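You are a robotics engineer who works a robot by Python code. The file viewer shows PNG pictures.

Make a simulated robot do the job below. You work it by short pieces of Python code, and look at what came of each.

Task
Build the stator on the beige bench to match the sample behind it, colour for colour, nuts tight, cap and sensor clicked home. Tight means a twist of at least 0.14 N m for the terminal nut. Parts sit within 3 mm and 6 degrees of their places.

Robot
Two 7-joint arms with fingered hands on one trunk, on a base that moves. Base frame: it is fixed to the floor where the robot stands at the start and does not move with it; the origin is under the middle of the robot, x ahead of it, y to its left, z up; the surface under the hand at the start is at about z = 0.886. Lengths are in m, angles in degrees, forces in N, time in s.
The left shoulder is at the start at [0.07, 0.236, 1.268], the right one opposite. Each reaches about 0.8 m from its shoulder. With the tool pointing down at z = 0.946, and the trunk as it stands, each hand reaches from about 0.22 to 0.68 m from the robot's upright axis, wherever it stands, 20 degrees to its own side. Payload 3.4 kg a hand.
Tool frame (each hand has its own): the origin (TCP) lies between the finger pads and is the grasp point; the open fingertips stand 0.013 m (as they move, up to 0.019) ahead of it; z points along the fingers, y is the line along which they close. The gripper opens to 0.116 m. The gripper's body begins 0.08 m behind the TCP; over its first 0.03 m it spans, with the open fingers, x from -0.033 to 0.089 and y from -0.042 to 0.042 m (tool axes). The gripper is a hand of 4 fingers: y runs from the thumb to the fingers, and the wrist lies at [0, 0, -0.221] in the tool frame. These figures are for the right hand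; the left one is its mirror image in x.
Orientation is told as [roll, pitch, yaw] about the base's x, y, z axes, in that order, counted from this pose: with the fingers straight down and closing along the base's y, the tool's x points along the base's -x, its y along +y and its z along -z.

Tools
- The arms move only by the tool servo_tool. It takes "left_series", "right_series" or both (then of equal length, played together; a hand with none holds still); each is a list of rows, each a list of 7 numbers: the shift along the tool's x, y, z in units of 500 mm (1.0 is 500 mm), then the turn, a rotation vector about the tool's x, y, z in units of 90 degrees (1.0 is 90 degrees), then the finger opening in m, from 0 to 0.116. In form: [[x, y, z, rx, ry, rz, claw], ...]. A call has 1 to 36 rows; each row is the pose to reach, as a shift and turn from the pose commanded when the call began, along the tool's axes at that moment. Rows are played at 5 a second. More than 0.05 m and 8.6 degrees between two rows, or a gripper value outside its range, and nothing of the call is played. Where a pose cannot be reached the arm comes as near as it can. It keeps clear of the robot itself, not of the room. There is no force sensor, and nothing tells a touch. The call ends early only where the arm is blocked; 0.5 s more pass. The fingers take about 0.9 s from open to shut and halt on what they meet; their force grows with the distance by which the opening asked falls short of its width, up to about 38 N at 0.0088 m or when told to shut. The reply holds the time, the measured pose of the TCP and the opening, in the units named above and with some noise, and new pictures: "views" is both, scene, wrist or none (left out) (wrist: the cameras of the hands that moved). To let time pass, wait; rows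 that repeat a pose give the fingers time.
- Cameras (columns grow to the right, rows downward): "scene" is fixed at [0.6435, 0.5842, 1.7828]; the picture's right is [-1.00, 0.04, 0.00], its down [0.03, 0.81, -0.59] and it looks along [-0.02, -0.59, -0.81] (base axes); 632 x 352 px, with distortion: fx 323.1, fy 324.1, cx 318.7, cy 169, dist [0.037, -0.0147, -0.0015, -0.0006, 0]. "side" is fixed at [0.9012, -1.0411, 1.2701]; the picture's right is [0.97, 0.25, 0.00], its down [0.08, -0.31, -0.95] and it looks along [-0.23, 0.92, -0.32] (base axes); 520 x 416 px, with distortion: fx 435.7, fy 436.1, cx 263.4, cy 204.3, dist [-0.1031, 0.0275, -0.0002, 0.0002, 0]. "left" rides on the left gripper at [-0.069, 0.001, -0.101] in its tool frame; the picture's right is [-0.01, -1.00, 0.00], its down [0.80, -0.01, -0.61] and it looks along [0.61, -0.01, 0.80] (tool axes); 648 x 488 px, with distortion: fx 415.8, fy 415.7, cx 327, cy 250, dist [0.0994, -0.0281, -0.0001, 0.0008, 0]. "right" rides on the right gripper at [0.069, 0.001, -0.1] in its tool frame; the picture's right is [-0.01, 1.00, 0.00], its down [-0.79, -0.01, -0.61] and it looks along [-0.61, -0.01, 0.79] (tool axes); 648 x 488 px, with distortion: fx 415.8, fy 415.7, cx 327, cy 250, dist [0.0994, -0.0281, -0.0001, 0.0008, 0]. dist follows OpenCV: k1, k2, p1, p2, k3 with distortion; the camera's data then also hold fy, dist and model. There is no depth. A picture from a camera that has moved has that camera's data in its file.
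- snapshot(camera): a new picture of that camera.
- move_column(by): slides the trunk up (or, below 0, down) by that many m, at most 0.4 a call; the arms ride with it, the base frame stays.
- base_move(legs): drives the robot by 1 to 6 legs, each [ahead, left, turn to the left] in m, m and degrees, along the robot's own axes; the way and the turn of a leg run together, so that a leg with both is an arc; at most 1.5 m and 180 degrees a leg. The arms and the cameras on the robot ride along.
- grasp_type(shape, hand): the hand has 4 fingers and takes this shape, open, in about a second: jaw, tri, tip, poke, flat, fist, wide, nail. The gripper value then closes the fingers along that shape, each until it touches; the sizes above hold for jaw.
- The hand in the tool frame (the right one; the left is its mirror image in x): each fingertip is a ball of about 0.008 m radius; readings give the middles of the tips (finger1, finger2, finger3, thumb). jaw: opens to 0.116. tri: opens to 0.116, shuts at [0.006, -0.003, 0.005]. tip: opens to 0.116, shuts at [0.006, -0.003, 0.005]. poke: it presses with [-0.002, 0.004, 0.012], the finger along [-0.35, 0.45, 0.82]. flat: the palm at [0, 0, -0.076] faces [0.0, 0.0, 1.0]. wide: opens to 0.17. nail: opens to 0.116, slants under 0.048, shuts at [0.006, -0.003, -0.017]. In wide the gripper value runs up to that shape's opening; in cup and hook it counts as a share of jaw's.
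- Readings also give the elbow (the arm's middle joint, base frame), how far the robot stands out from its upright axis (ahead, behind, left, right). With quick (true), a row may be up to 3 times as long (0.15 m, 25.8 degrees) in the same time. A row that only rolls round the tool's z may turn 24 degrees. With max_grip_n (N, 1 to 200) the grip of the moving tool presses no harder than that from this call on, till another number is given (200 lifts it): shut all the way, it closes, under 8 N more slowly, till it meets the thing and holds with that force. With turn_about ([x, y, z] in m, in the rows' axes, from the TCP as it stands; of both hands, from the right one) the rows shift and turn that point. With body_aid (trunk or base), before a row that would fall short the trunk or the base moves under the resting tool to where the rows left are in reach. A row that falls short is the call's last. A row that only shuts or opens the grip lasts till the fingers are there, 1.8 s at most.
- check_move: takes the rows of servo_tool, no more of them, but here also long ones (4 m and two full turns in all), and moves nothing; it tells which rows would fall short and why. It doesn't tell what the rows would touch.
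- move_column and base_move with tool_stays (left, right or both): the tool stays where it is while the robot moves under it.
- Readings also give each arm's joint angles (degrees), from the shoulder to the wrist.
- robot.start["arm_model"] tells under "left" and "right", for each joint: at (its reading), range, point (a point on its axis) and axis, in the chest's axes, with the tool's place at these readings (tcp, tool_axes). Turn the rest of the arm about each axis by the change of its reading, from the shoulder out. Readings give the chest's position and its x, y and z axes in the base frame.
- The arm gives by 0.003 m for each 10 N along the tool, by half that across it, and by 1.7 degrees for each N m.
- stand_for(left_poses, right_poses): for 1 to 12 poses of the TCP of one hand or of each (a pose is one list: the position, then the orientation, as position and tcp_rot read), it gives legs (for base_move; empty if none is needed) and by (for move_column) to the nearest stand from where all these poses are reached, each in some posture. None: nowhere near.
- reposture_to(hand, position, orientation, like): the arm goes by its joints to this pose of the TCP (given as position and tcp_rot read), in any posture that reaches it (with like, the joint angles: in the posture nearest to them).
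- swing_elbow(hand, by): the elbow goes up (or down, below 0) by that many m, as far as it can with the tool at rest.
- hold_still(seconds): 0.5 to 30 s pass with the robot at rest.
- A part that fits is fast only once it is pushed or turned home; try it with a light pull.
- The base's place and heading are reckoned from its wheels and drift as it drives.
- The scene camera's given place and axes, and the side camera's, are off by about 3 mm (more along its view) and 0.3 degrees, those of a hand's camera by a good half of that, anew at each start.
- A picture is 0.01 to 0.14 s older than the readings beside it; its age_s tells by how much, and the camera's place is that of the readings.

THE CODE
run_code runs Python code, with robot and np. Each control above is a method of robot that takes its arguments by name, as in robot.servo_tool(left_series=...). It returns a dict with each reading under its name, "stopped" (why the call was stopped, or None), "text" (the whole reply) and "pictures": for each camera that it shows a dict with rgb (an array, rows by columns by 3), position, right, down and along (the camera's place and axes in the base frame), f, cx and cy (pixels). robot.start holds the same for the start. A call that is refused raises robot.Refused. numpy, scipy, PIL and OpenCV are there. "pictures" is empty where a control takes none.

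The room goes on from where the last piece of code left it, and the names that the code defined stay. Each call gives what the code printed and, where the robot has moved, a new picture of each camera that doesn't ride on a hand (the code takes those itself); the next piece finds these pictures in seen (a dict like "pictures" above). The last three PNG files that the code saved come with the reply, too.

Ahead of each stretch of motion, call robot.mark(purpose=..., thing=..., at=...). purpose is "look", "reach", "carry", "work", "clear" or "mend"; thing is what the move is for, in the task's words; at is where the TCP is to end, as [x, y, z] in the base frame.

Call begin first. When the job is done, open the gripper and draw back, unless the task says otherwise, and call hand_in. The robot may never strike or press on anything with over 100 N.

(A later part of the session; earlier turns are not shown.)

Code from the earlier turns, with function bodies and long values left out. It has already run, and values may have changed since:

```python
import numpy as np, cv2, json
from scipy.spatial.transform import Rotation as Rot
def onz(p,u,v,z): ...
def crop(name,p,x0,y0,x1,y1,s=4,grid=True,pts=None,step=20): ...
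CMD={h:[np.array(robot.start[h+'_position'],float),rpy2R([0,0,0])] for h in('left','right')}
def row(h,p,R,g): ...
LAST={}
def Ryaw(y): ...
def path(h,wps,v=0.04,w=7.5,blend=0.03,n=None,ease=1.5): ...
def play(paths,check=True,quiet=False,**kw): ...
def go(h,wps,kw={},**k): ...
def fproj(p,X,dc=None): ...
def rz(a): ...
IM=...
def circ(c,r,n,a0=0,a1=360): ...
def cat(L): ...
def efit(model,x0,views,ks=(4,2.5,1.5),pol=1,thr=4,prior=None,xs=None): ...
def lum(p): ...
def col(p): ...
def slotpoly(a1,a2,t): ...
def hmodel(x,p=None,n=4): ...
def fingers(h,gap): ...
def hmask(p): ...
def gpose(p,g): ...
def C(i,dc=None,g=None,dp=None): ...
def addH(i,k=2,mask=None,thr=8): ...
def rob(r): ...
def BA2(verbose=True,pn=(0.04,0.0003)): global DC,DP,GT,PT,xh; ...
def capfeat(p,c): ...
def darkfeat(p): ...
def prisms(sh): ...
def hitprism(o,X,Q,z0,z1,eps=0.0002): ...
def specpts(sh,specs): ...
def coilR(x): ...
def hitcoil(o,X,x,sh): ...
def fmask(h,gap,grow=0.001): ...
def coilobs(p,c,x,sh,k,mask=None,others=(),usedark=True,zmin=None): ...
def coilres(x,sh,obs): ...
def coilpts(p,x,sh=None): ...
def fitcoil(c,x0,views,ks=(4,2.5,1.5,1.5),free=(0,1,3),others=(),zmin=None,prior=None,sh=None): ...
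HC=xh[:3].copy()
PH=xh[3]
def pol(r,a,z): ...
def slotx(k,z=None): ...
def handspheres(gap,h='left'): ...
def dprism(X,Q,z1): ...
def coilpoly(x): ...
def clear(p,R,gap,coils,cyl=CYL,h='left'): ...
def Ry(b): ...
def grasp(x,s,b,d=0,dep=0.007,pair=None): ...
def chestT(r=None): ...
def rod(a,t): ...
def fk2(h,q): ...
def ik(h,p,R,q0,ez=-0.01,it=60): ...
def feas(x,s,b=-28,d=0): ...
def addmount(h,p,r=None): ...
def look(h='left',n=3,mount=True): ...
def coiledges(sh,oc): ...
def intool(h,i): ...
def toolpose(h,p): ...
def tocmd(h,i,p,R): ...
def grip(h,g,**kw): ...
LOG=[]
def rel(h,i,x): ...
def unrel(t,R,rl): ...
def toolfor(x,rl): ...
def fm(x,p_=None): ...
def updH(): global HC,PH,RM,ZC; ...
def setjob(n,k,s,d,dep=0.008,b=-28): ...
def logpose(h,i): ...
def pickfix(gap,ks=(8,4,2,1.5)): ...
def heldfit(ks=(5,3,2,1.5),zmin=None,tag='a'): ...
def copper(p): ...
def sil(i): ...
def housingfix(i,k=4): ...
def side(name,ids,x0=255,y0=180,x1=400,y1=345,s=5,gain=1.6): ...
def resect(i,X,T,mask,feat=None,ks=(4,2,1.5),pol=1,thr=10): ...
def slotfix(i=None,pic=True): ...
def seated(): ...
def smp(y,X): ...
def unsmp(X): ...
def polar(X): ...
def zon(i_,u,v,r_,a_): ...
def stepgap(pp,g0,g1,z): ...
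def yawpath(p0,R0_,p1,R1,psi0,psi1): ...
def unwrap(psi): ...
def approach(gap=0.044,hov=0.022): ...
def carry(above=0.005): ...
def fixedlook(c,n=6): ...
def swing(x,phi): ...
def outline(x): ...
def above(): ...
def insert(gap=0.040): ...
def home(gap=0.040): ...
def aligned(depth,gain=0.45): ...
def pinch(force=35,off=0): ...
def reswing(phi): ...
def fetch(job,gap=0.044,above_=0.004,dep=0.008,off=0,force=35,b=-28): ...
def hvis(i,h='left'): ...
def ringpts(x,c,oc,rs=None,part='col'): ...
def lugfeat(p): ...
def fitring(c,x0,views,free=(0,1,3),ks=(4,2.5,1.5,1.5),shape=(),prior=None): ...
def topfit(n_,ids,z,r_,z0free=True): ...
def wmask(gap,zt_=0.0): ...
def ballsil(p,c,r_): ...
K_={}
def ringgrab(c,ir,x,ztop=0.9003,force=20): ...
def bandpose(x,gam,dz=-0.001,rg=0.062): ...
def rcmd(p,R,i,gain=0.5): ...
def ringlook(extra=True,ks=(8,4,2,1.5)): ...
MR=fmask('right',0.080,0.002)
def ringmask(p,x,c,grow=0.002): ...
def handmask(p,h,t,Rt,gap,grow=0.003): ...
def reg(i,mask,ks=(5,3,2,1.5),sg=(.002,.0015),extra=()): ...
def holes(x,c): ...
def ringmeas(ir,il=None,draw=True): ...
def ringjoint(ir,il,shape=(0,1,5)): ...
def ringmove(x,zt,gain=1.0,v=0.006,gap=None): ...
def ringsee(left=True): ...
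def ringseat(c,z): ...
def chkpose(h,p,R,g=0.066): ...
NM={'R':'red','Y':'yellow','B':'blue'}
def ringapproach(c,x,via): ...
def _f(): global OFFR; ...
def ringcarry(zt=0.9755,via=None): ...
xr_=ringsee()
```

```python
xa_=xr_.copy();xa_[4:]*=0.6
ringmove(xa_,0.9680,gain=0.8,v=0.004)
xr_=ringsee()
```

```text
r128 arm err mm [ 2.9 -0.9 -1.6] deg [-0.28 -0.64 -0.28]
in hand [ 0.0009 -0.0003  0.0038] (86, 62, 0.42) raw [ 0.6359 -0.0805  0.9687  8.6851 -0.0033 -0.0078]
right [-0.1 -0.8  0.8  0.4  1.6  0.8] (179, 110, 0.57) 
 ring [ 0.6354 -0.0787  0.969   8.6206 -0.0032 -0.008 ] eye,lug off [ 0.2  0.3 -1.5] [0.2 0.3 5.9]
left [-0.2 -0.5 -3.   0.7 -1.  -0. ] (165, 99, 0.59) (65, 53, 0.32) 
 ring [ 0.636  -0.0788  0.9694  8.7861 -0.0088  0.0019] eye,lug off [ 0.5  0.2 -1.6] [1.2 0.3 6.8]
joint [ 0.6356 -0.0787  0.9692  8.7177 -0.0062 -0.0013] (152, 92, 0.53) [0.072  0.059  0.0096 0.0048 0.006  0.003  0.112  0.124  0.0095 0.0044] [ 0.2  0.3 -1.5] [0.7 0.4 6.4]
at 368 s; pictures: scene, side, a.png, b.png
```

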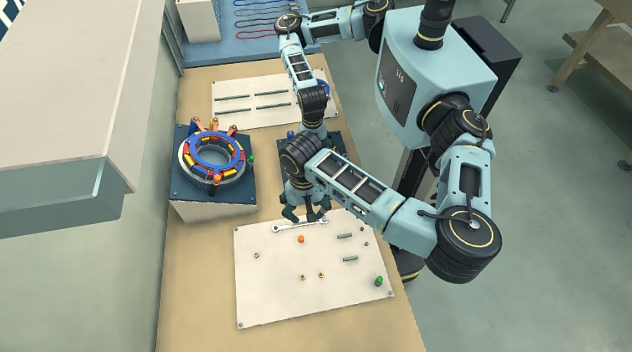

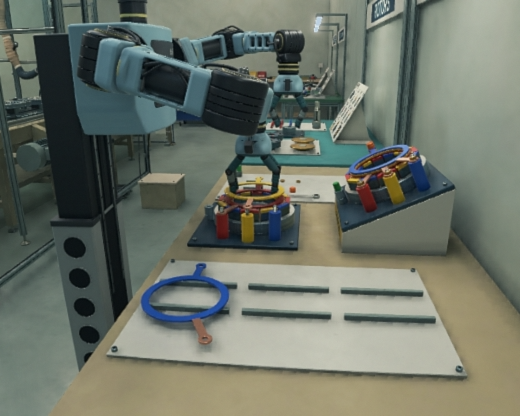

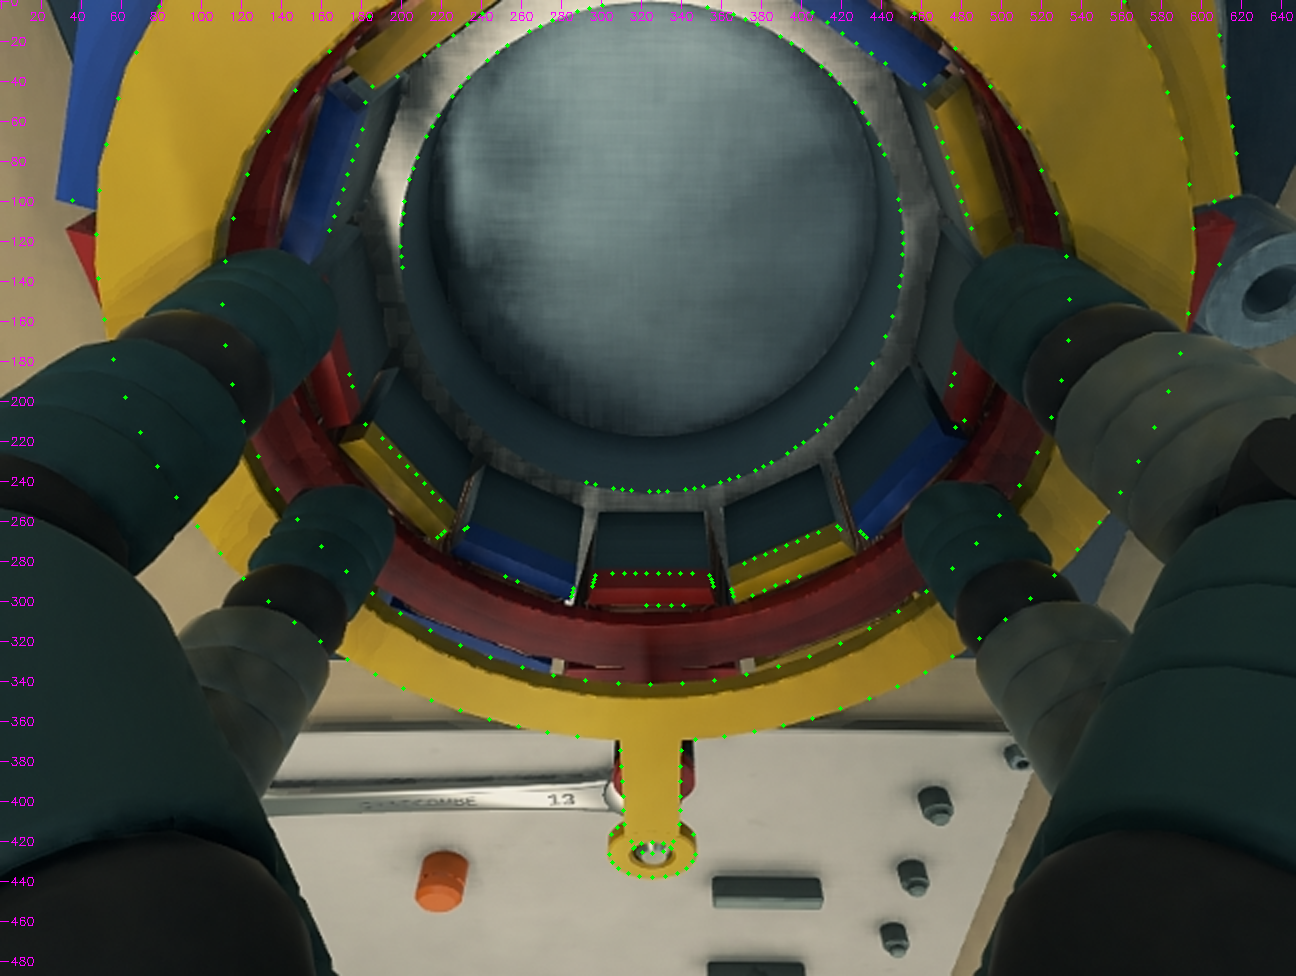

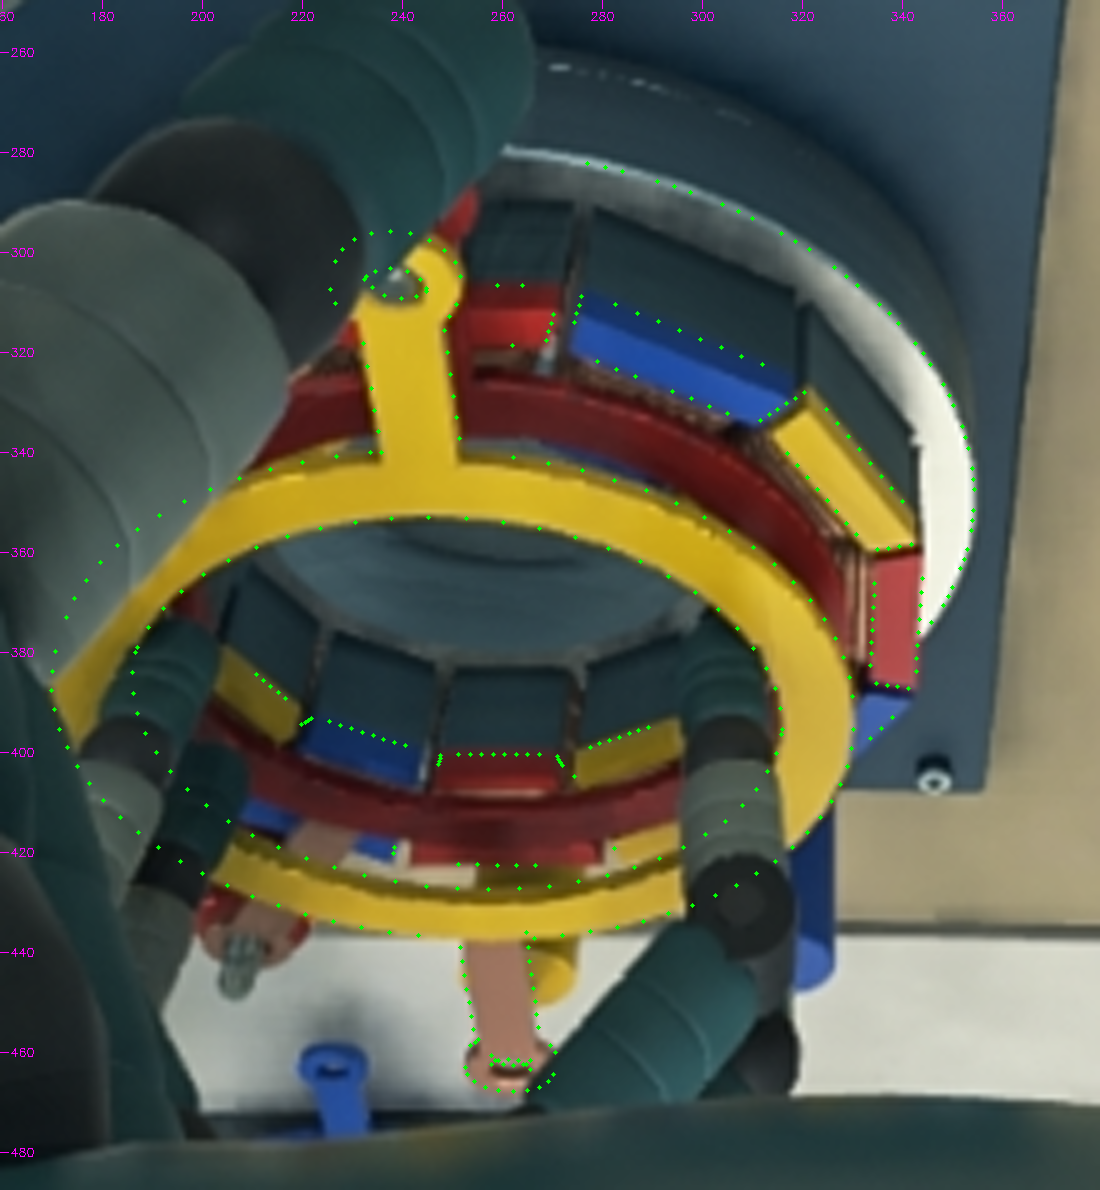

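```python
xa_=xr_.copy();xa_[4:]*=0.6
ringmove(xa_,0.9562,gain=0.6,v=0.0035)
xr_=ringsee()
iD=fixedlook('side',6);crop('c.png',C(iD),200,160,300,240,10)
```

```text
r130 arm err mm [ 2.  -0.  -2.6] deg [-0.26 -0.46 -0.29]
in hand [ 0.001  -0.0005  0.0035] (77, 48, 0.45) raw [ 0.635  -0.0798  0.9551  8.6702 -0.0067  0.0002]
right [ 0.8 -1.   1.  -0.3  1.   0.3] (147, 104, 0.49) 
 ring [ 0.6353 -0.0788  0.9554  8.5887 -0.0074 -0.0001] eye,lug off [  0.2   0.2 -15.4] [ 0.1  0.2 -7.3]
left [ 0.4 -0.3 -2.9  0.6 -0.8  0.3] (151, 88, 0.58) (56, 54, 0.23) 
 ring [ 0.636  -0.0786  0.9558  8.7561 -0.0093 -0.0013] eye,lug off [  0.5   0.4 -15.3] [ 1.1  0.5 -6.7]
joint [ 0.6354 -0.0788  0.9555  8.6081 -0.0093  0.003 ] (134, 98, 0.38) [0.072  0.059  0.0096 0.0048 0.006  0.003  0.112  0.124  0.0095 0.0044] [  0.2   0.3 -15.5] [ 0.2  0.3 -7. ]
at 369 s; pictures: scene, side, a.png, b.png, c.png
```

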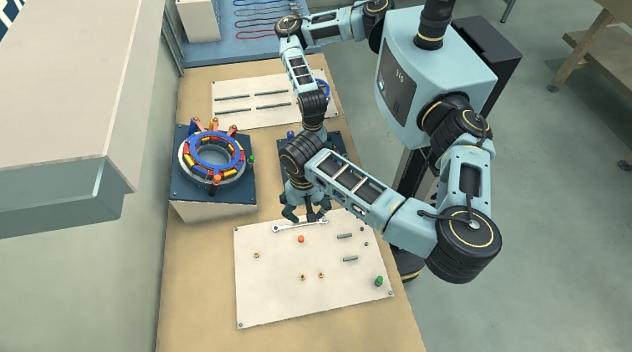

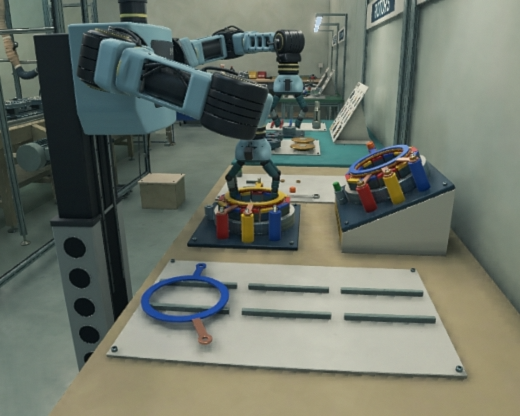

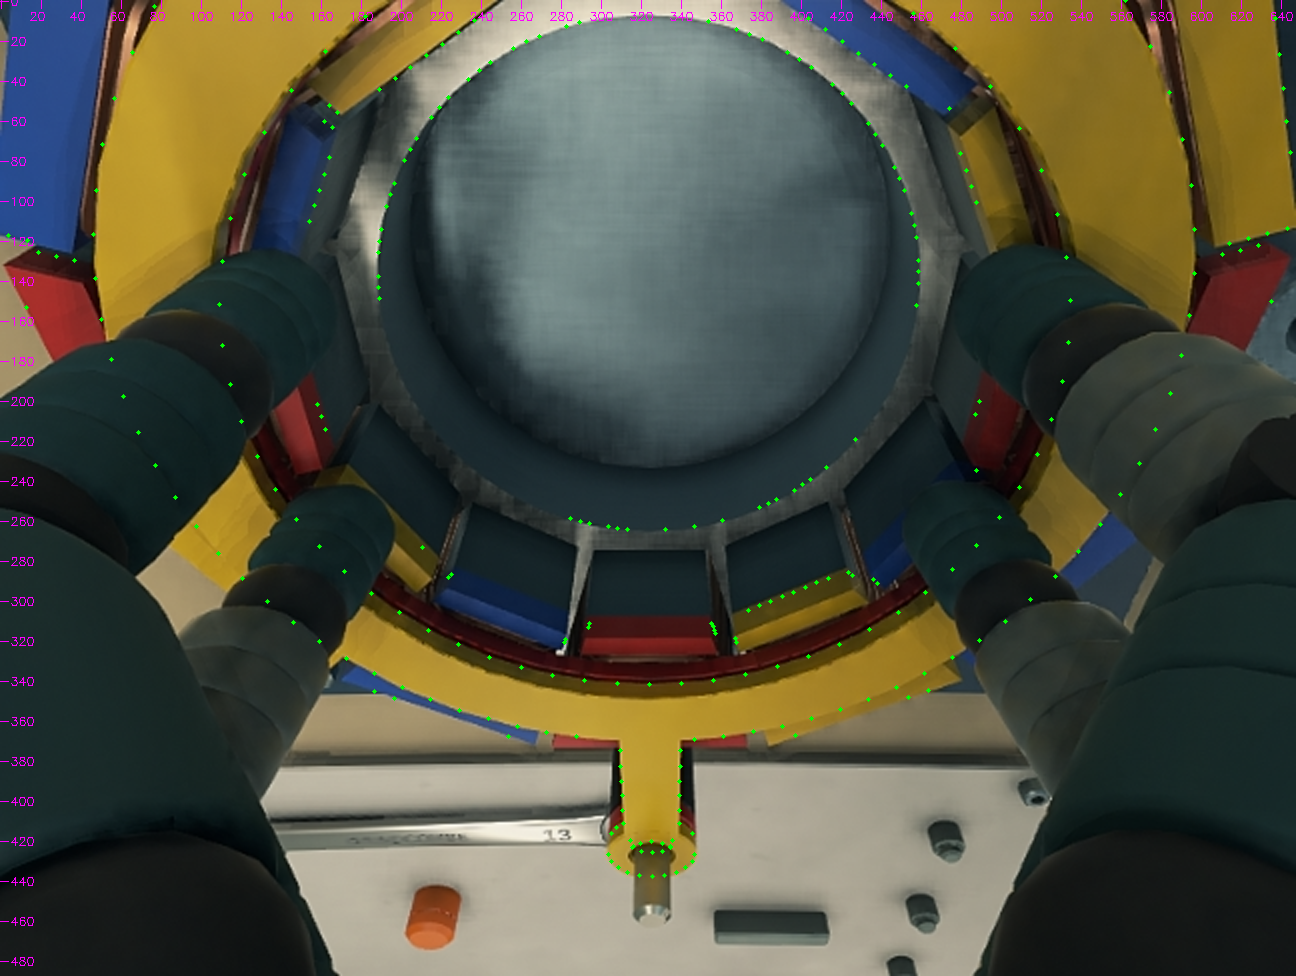

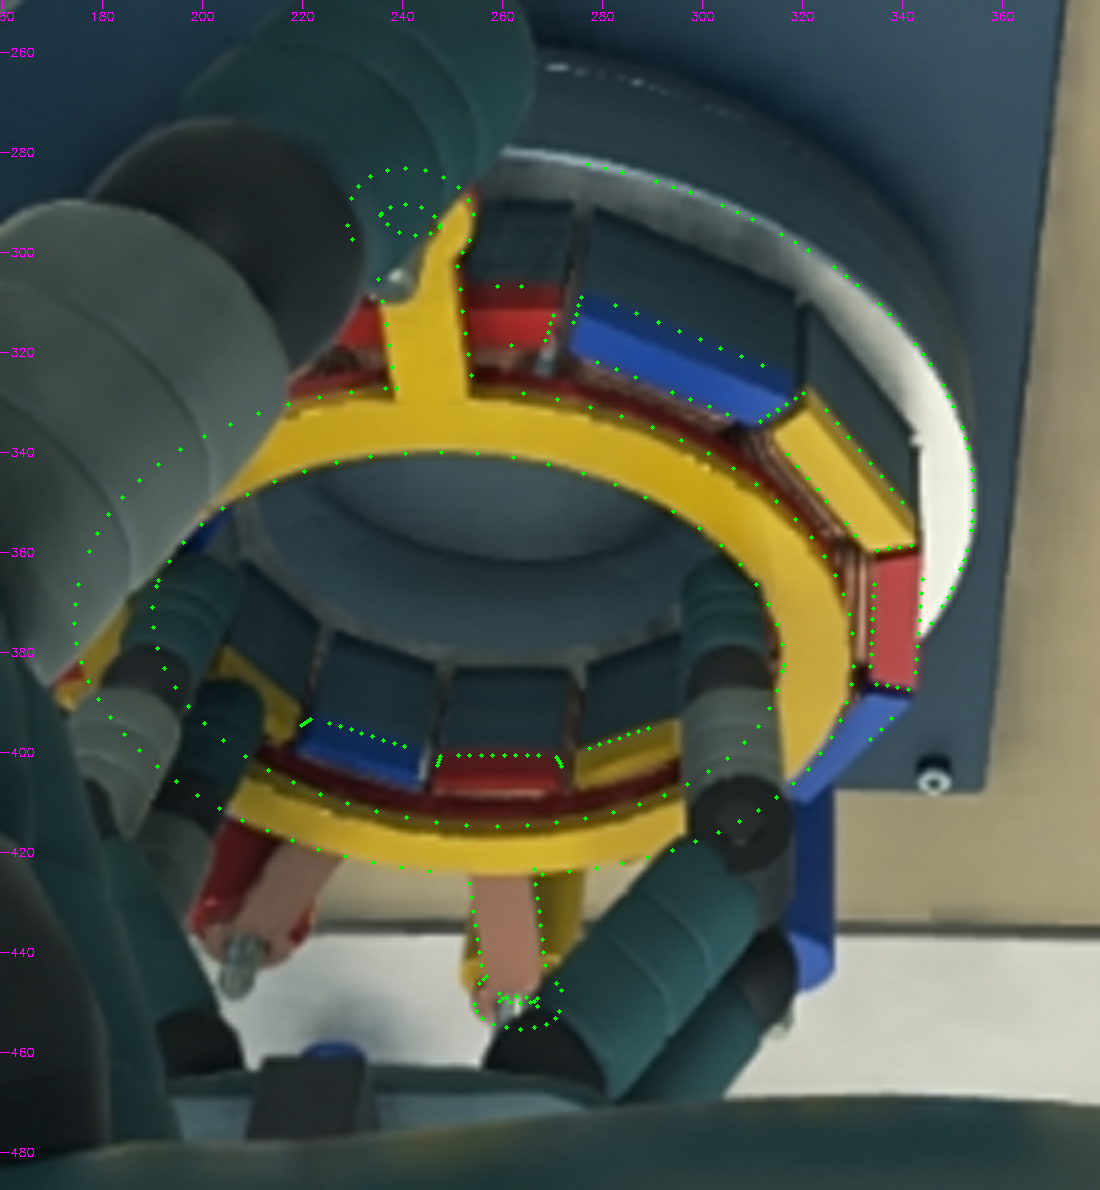

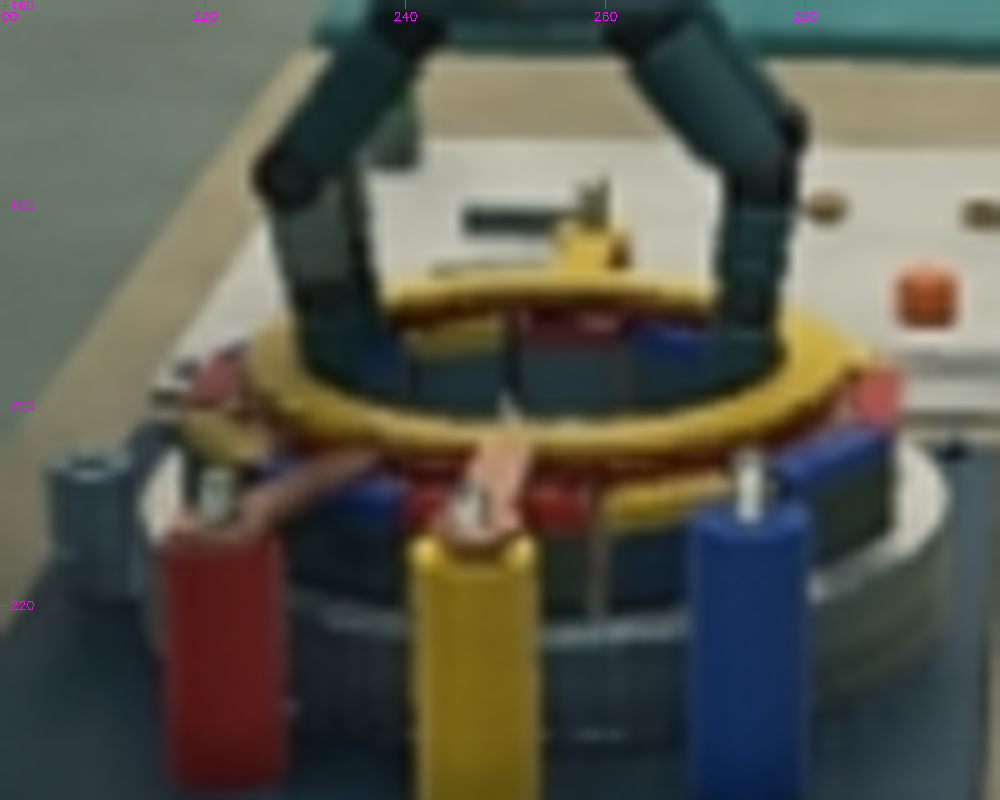

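```python
def ringdrop():
    robot.mark(purpose='clear',thing=NM[K_['c']]+' ring',at=list(CMD['right'][0]))
    pc=CMD['right'][0].copy();Rk=CMD['right'][1].copy()
    play({'right':[(pc,Rk,0.078),(pc,Rk,0.070),(pc+[0,0,0.002],Rk,0.066),(pc+[0,0,0.008],Rk,0.066)]},quiet=True)
ringdrop();xs_=ringseat('Y',0.954)
if abs(xs_[2]-0.954)<0.0015 and np.abs(xs_[4:]).max()<0.012:
    xB=ringapproach('B',np.array([0.6238,-0.4682,0.8995,8.6,0,0]),[0.629,-0.30,1.0])
```

```text
[ 1.  -0.9 -0.6 -1.1  2.2  1. ] (163, 120, 0.52) [ 0.  -0.9 -2.5  0.8 -1.   0.1] (168, 103, 0.6) 
seated [ 0.6355 -0.0787  0.9545  8.4749 -0.0019  0.0024] (147, 97, 0.49) [  0.6   0.4 -15.7] [ 0.   0.3 -8.9]
CHECK right hand would fall short: row 7, 8, 9, 10, 11, 12, 13, 14, 15, 16 (row 7: joint 4 at its end (1 is at the shoulder); short by 0.021 m and 0.0 degrees; another posture of the arm reaches the last pose; with body_aid the robot looks for a place from which the rows are in reach)
right fingertips at the last pose, as now bent (base frame): [[0.585, -0.492, 0.917], [0.58, -0.455, 0.917], [0.66, -0.442, 0.917], [0.666, -0.48, 0.917]]
Traceback (most recent call last):
  File "code94", line 8, in <module>
    xB=ringapproach('B',np.array([0.6238,-0.4682,0.8995,8.6,0,0]),[0.629,-0.30,1.0])
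  File "code86", line 6, in ringapproach
    go('right',[([p0[0],p0[1],1.0],Rs,0.066,0.02),(via,Rg,0.066,0.04),(p+[0,0,0.03],Rg,0.066,0.04),(p,Rg,0.066,0.015)],blend=0.04,ease=2,kw=dict(quiet=True))
    ~~^^^^^^^^^^^^^^^^^^^^^^^^^^^^^^^^^^^^^^^^^^^^^^^^^^^^^^^^^^^^^^^^^^^^^^^^^^^^^^^^^^^^^^^^^^^^^^^^^^^^^^^^^^^^^^^^^^^^^^^^^^^^^^^^^^^^^^^^^^^^^^^^^^^^^^^
  File "code10", line 54, in go
    def go(h,wps,kw={},**k): return play({h:path(h,wps,**k)},**kw)
                                    ~~~~^^^^^^^^^^^^^^^^^^^^^^^^^^
  File "code10", line 46, in play
    print('CHECK',c['text']); raise RuntimeError('not in reach')
                              ^^^^^^^^^^^^^^^^^^^^^^^^^^^^^^^^^^
RuntimeError: not in reach
at 371 s; pictures: scene, side, a.png, b.png, c.png
```

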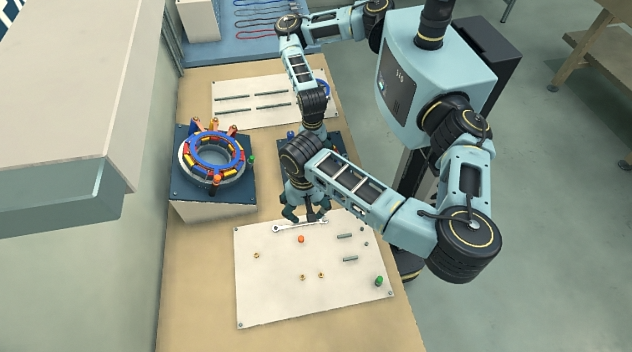

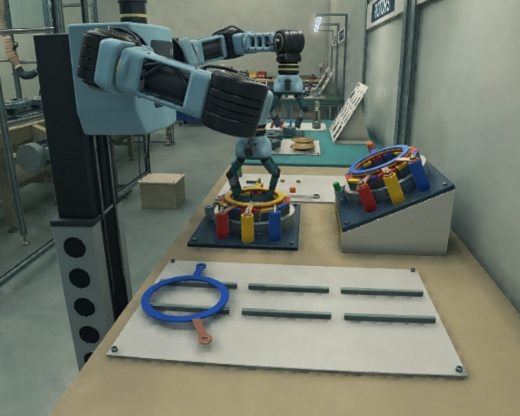

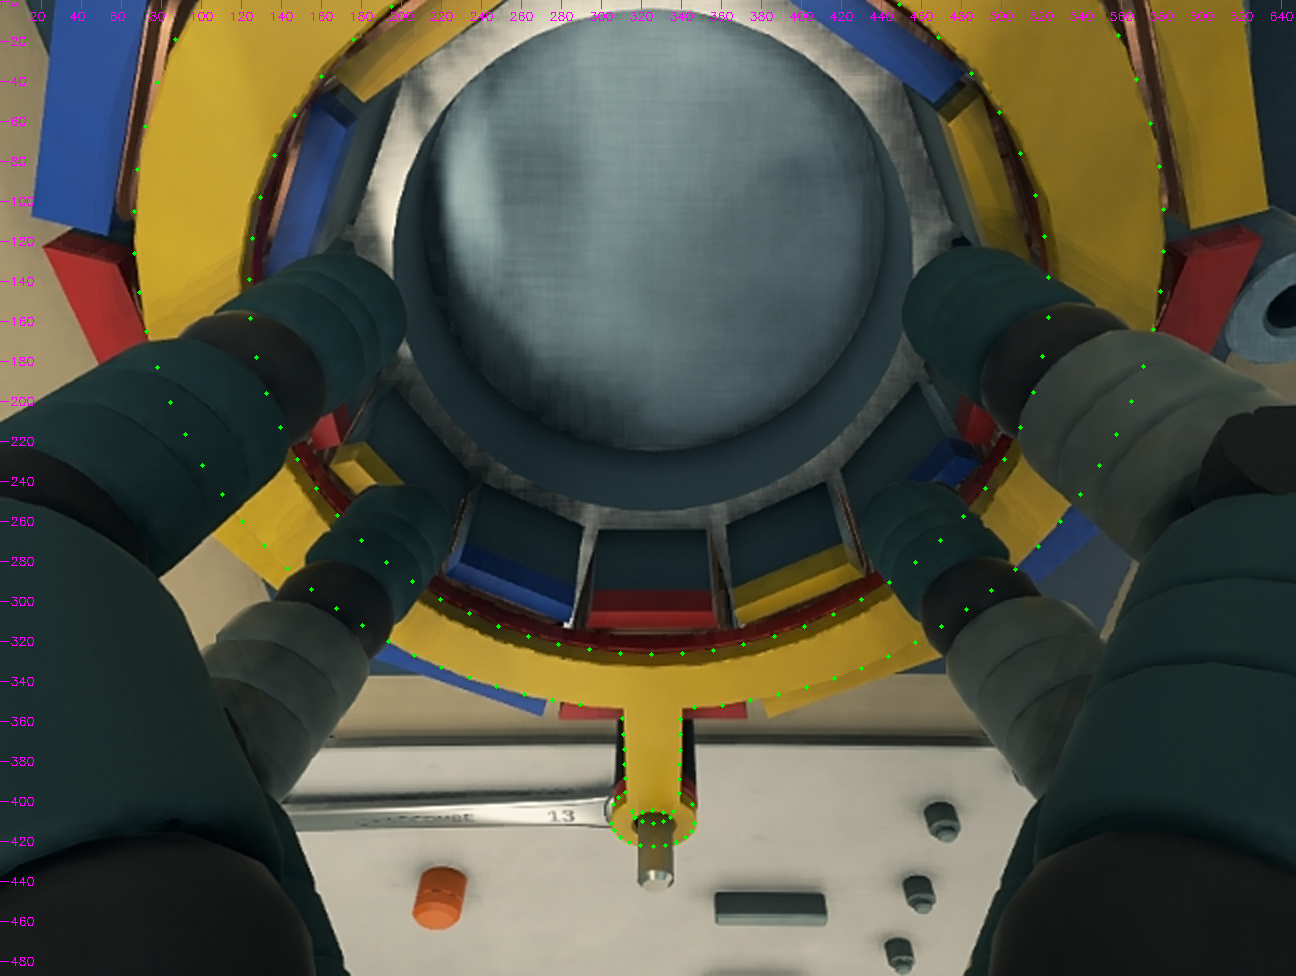

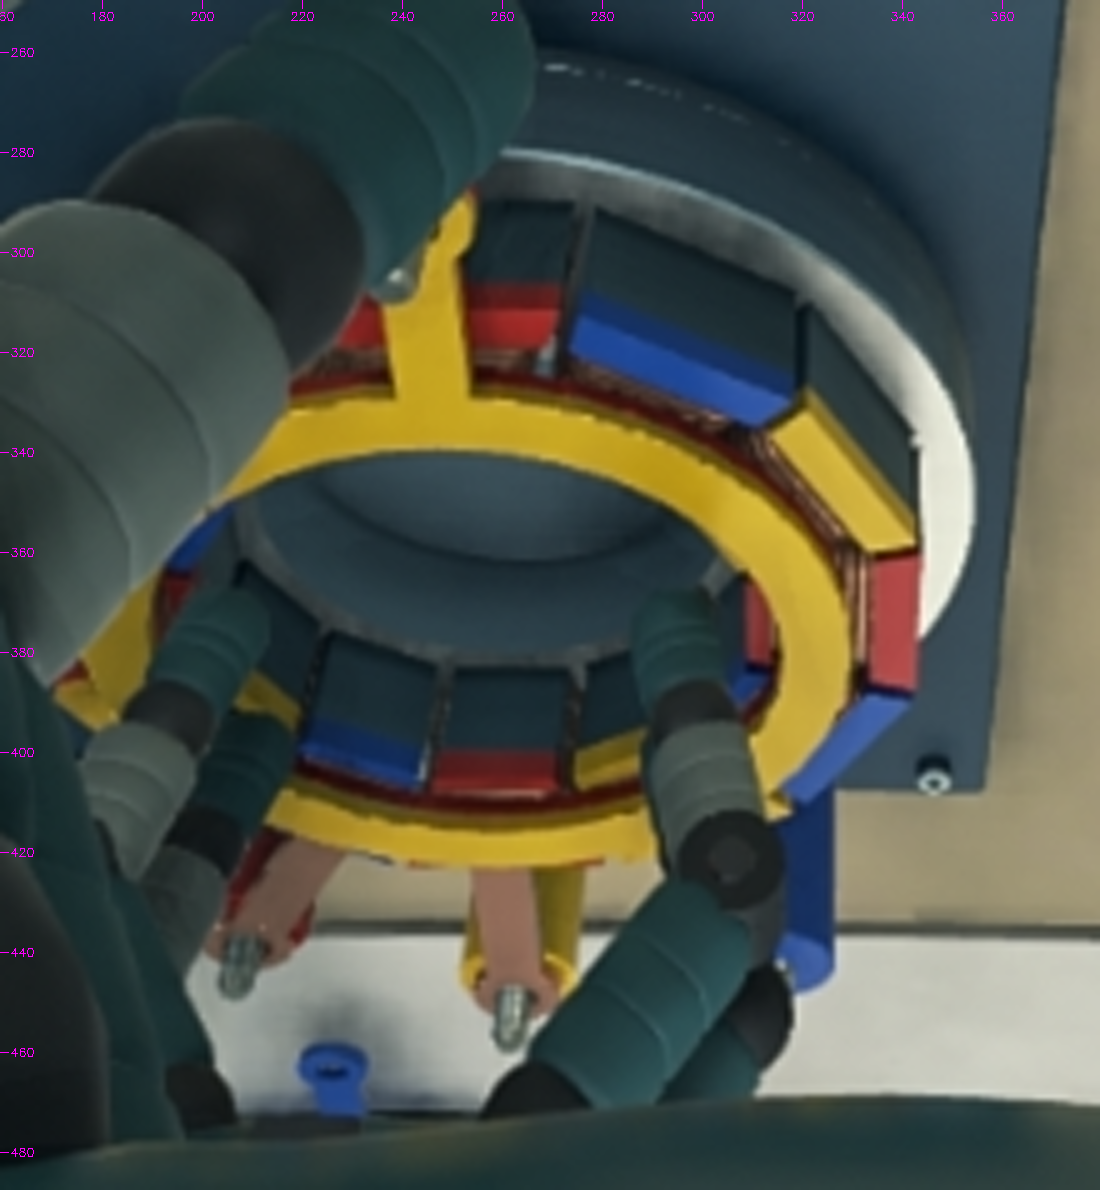

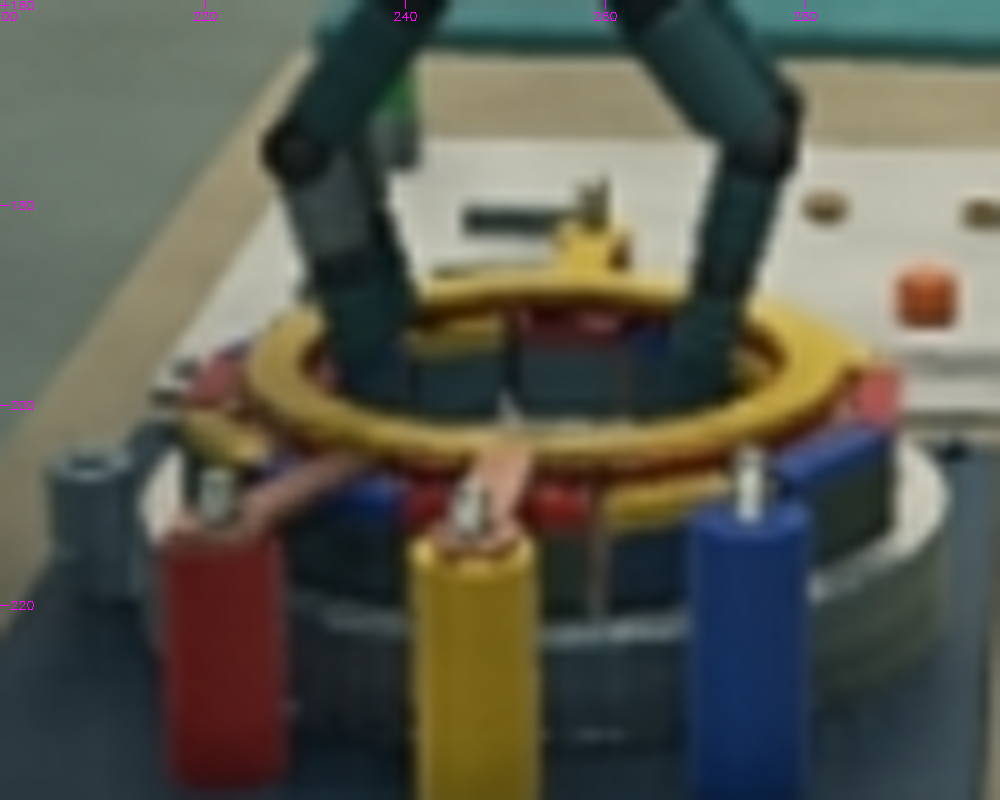

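```python
def trypath(h,w,**k):
    pp=path(h,w,**k);c=robot.check_move(**{h+'_series':[row(h,*x) for x in pp]});print(len(pp),c['text'].split('\n')[0][:260]);return pp
xB=np.array([0.6238,-0.4682,0.8995,8.6,0,0])
def _f():
    Rg=Ryaw(99);p0,Rs=CMD['right'];p=np.array([xB[0],xB[1],0.920])
    for xv in(0.69,0.71,0.73):
        trypath('right',[([p0[0],p0[1],0.995],Rs,0.066,0.02),([xv,-0.22,0.995],Rg,0.066,0.04),([xv,-0.38,0.96],Rg,0.066,0.04),(p+[0.006,-0.002,0.012],Rg,0.066,0.04),(p,Rg,0.066,0.015),(p-[0,0,0.018],Rg,0.066,0.015)],blend=0.05,ease=2)
    print(robot.start['arm_model']['right'][3] if isinstance(robot.start['arm_model']['right'],list) else robot.start['arm_model']['right'])
_f()
```

```text
16 every row is in reach
17 every row is in reach
17 every row is in reach
{'at': [92.06, 25.39, -65.8, 71.47, -96.71, 114.2, 135.07], 'range': [[-66.0, 170.0], [-23.0, 147.0], [-147.0, 147.0], [2.0, 144.0], [-164.0, 164.0], [-115.0, 115.0], [-172.0, 172.0]], 'point': [[0.0659, -0.1701, 0.0002], [0.0659, -0.237, 0.0001], [0.14, -0.2721, 0.003], [0.3235, -0.3306, 0.0219], [0.407, -0.2871, 0.0593], [0.5396, -0.1541, 0.1448], [0.5399, -0.154, 0.0898]], 'axis': [[0.0, -1.0, -0.0007], [0.0391, 0.0007, -0.9992], [0.9028, -0.4287, 0.035], [-0.2113, -0.371, 0.9043], [0.6421, 0.6448, 0.4146], [-0.7071, 0.7071, -0.0044], [0.0068, 0.0006, -1.0]], 'slides': [False, False, False, False, False, False, False], 'tcp': [0.5411, -0.1539, -0.0766], 'tool_axes': [[-1.0, 0.0012, -0.0068], [0.0012, 1.0, 0.0006], [0.0068, 0.0006, -1.0]]}
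at 371 s; pictures: scene, side
```

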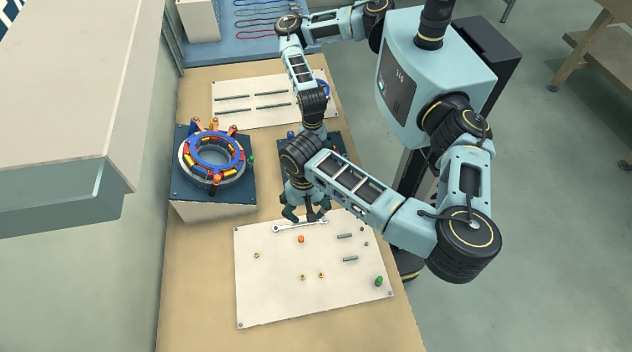

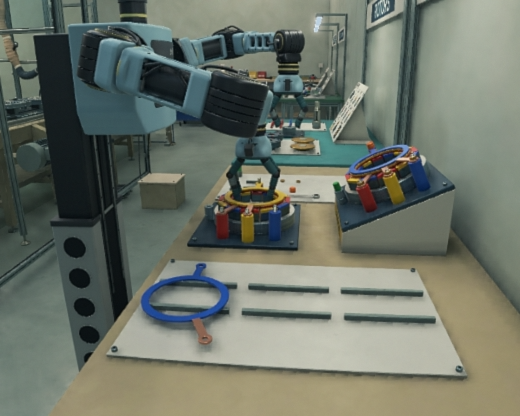

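```python
def _f():
    c='B';x=xB;K_['c']=c;robot.mark(purpose='reach',thing='blue ring',at=[x[0],x[1],0.9025])
    Rg=Rot.from_rotvec(-np.radians([-0.1,-0.2,-0.3])).as_matrix()@Ryaw(x[3]+90);p=np.array([x[0],x[1],0.920])-[0.0015,-0.001,-0.001];p0,Rs=CMD['right']
    go('right',[([p0[0],p0[1],1.0],Rs,0.066,0.02),([0.70,-0.22,1.0],Rg,0.066,0.04),([0.70,-0.38,0.965],Rg,0.066,0.04),(p+[0.004,-0.001,0.016],Rg,0.066,0.035),(p,Rg,0.066,0.015)],blend=0.05,ease=2,kw=dict(quiet=True))
    ir=look('right',4);t,Rt=logpose('right',ir);m=fmask('right',0.066,0.002)
    x,q,_=fitring(c,x,[(C(ir),m)],ks=(10,6,3,1.5),free=(0,1,2,3));x6,q6,_=fitring(c,x,[(C(ir),m)],ks=(3,1.5),free=range(6));print(x.round(4),q,'\n',x6.round(4),q6,LAST['right_joint angles'],LAST['chest position'])
    crop('a.png',C(ir),0,0,648,488,2,pts=fproj(C(ir),ringpts(x,c,C(ir)['position'])[0]));K_['i']=ir;K_['x']=x
_f()
```

```text
r136 arm err mm [ 1.6 -0.5 -1.7] deg [-0.32 -0.42 -0.27]
[ 0.6236 -0.4684  0.8997  8.5072  0.      0.    ] (97, 82, 0.34) 
 [ 0.6236 -0.4687  0.8994  8.4912  0.0074 -0.0011] (97, 84, 0.15) [64.3, 115.2, -100.0, 134.9, -107.5, 59.0, 27.2] [0.3081, -0.1082, 1.2707]
at 376 s; pictures: scene, side, a.png
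```

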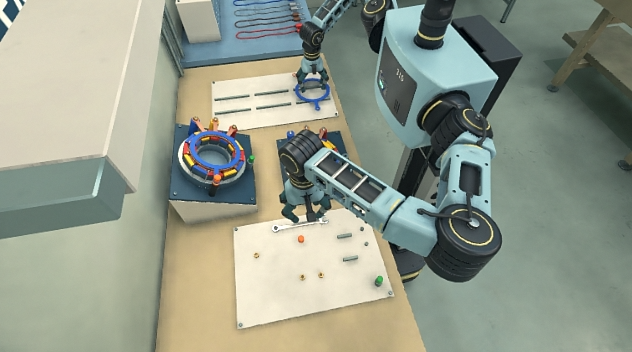

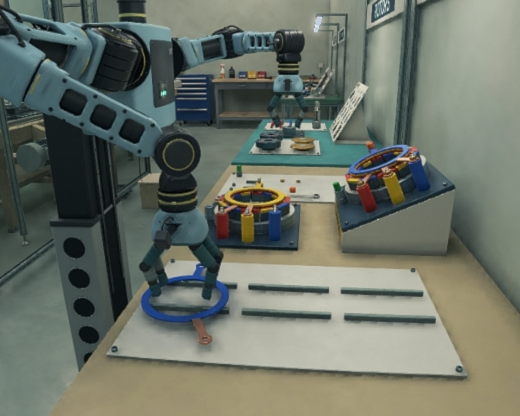

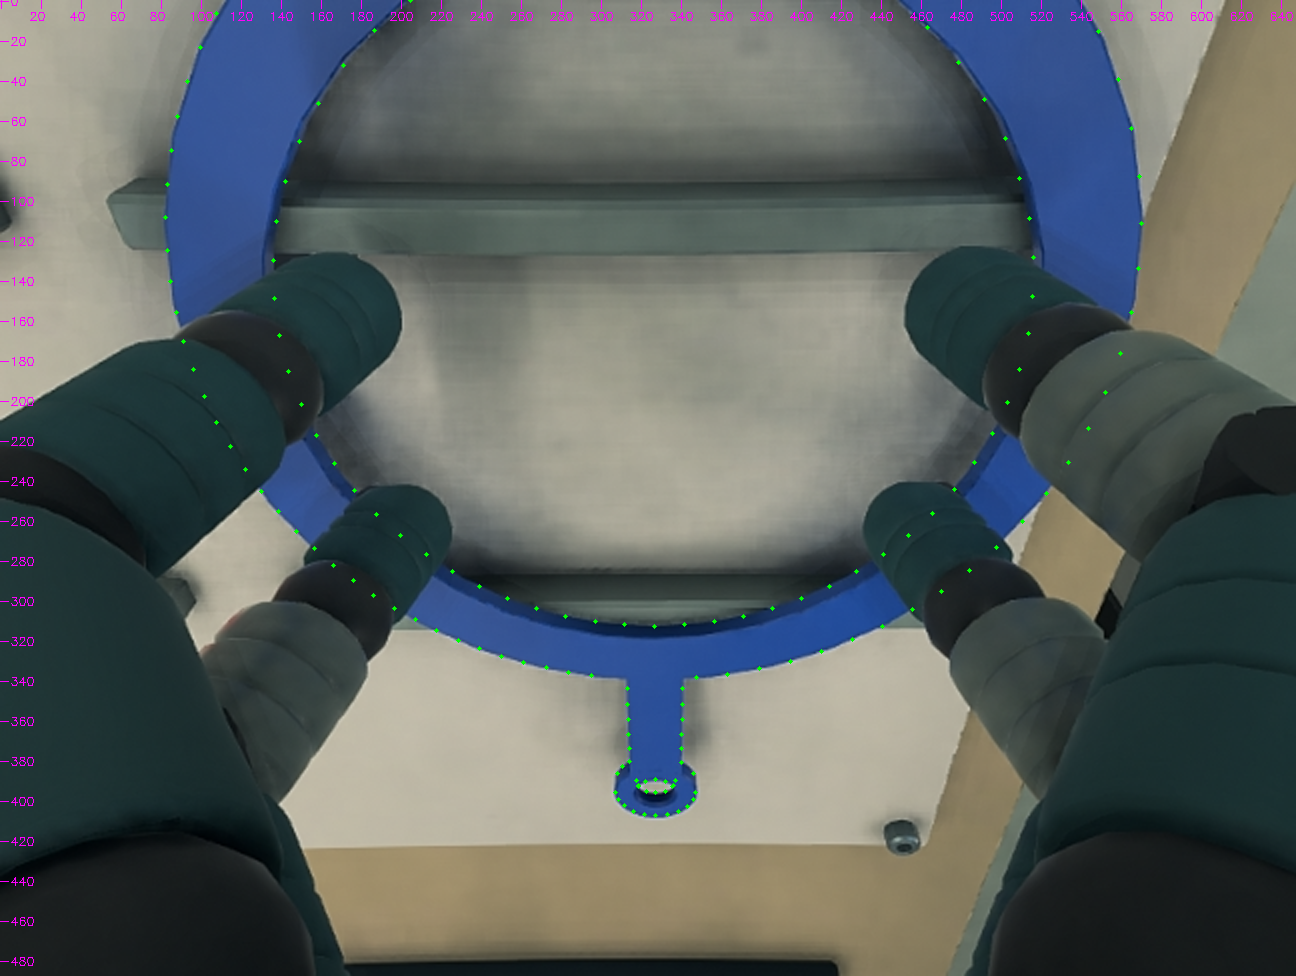

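```python
def _f():
    x=K_['x'];p=C(K_['i'])
    for nm,uv,z in [('near outer bottom',(320,91),0.8865),('near outer top',(320,102),0.8965),('near inner top',(320,127),0.8965),('far inner bottom',(320,287),0.8865),('far inner top',(320,301),0.8965),('far outer top',(430,314),0.8965)]:
        print(nm,((onz(p,*uv,z)-x[:3])@rz(x[3])).round(4))
    crop('a.png',p,200,70,450,340,4)
_f()
```

```text
near outer bottom [ 0.0017 -0.0267 -0.0132]
near outer top [ 0.0015 -0.0267 -0.0032]
near inner top [ 0.0016 -0.0194 -0.0032]
far inner bottom [ 0.0029  0.0541 -0.0132]
far inner top [ 0.0027  0.0527 -0.0032]
far outer top [-0.0426  0.0599 -0.0032]
at 376 s; pictures: a.png
```

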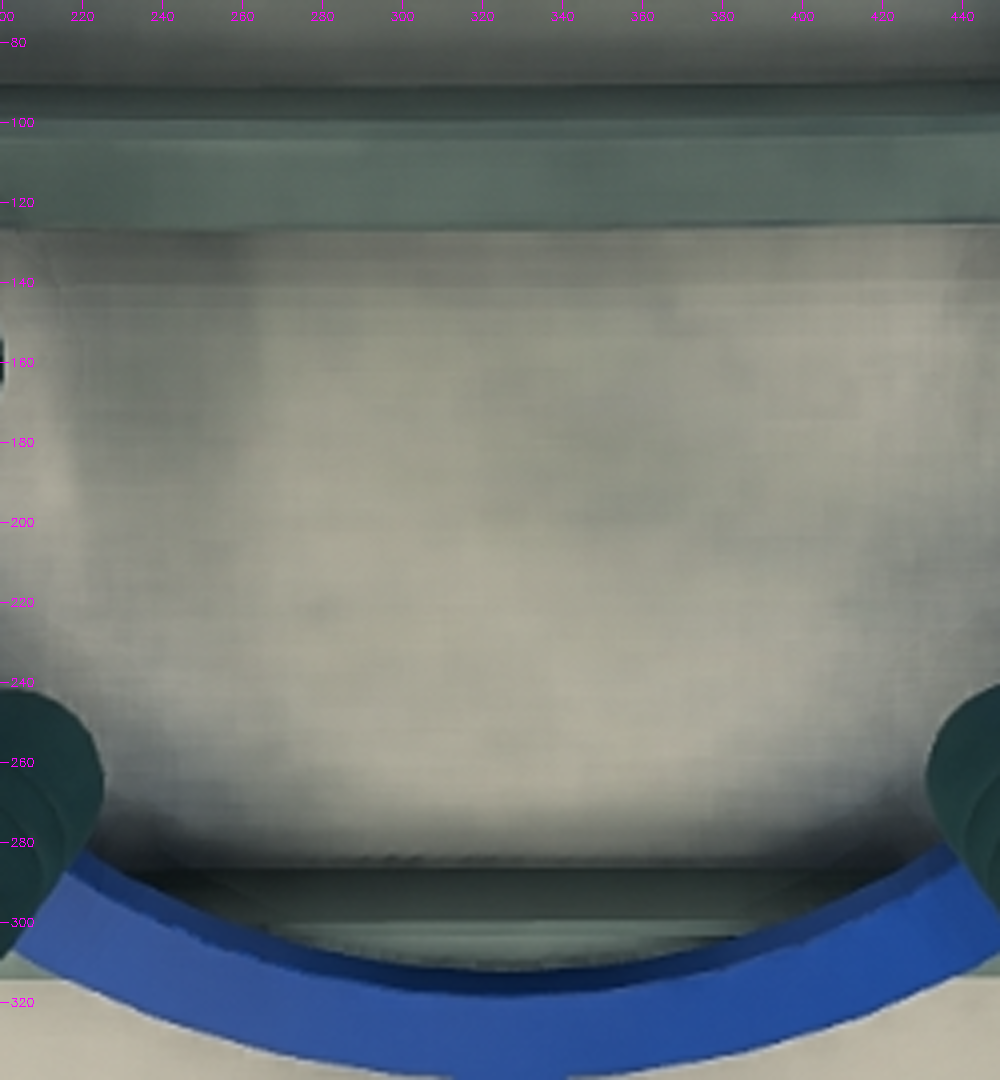

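```python
def _f():
    x=K_['x'];ir=K_['i'];Rg=Ryaw(x[3]+90+29)
    p,Rk=rcmd(np.array([x[0],x[1],x[2]+0.003]),Rg,ir,0.7)
    go('right',[(p+[0,0,0.012],Rk,0.072,0.012),(p,Rk,0.072,0.006)],blend=0.002,kw=dict(quiet=True))
    ir=look('right',3);t,Rt=logpose('right',ir);m=fmask('right',0.072,0.002)
    x,q,_=fitring('B',x,[(C(ir),m)],ks=(6,3,2,1.5),free=(0,1,2,3));rl=rel('right',ir,x);print(x.round(4),q,rl[0].round(4))
    K_.update(i=ir,x=x,RL=rl)
    crop('a.png',C(ir),0,0,648,488,2,pts=fproj(C(ir),ringpts(x,'B',C(ir)['position'])[0]))
_f()
```

```text
r137 arm err mm [ 1.9 -1.6  0.5] deg [-0.01 -0.2  -0.27]
[ 0.6243 -0.4699  0.9006  8.6172  0.      0.    ] (94, 71, 0.38) [0.0009 0.0001 0.0037]
at 378 s; pictures: scene, side, a.png
```

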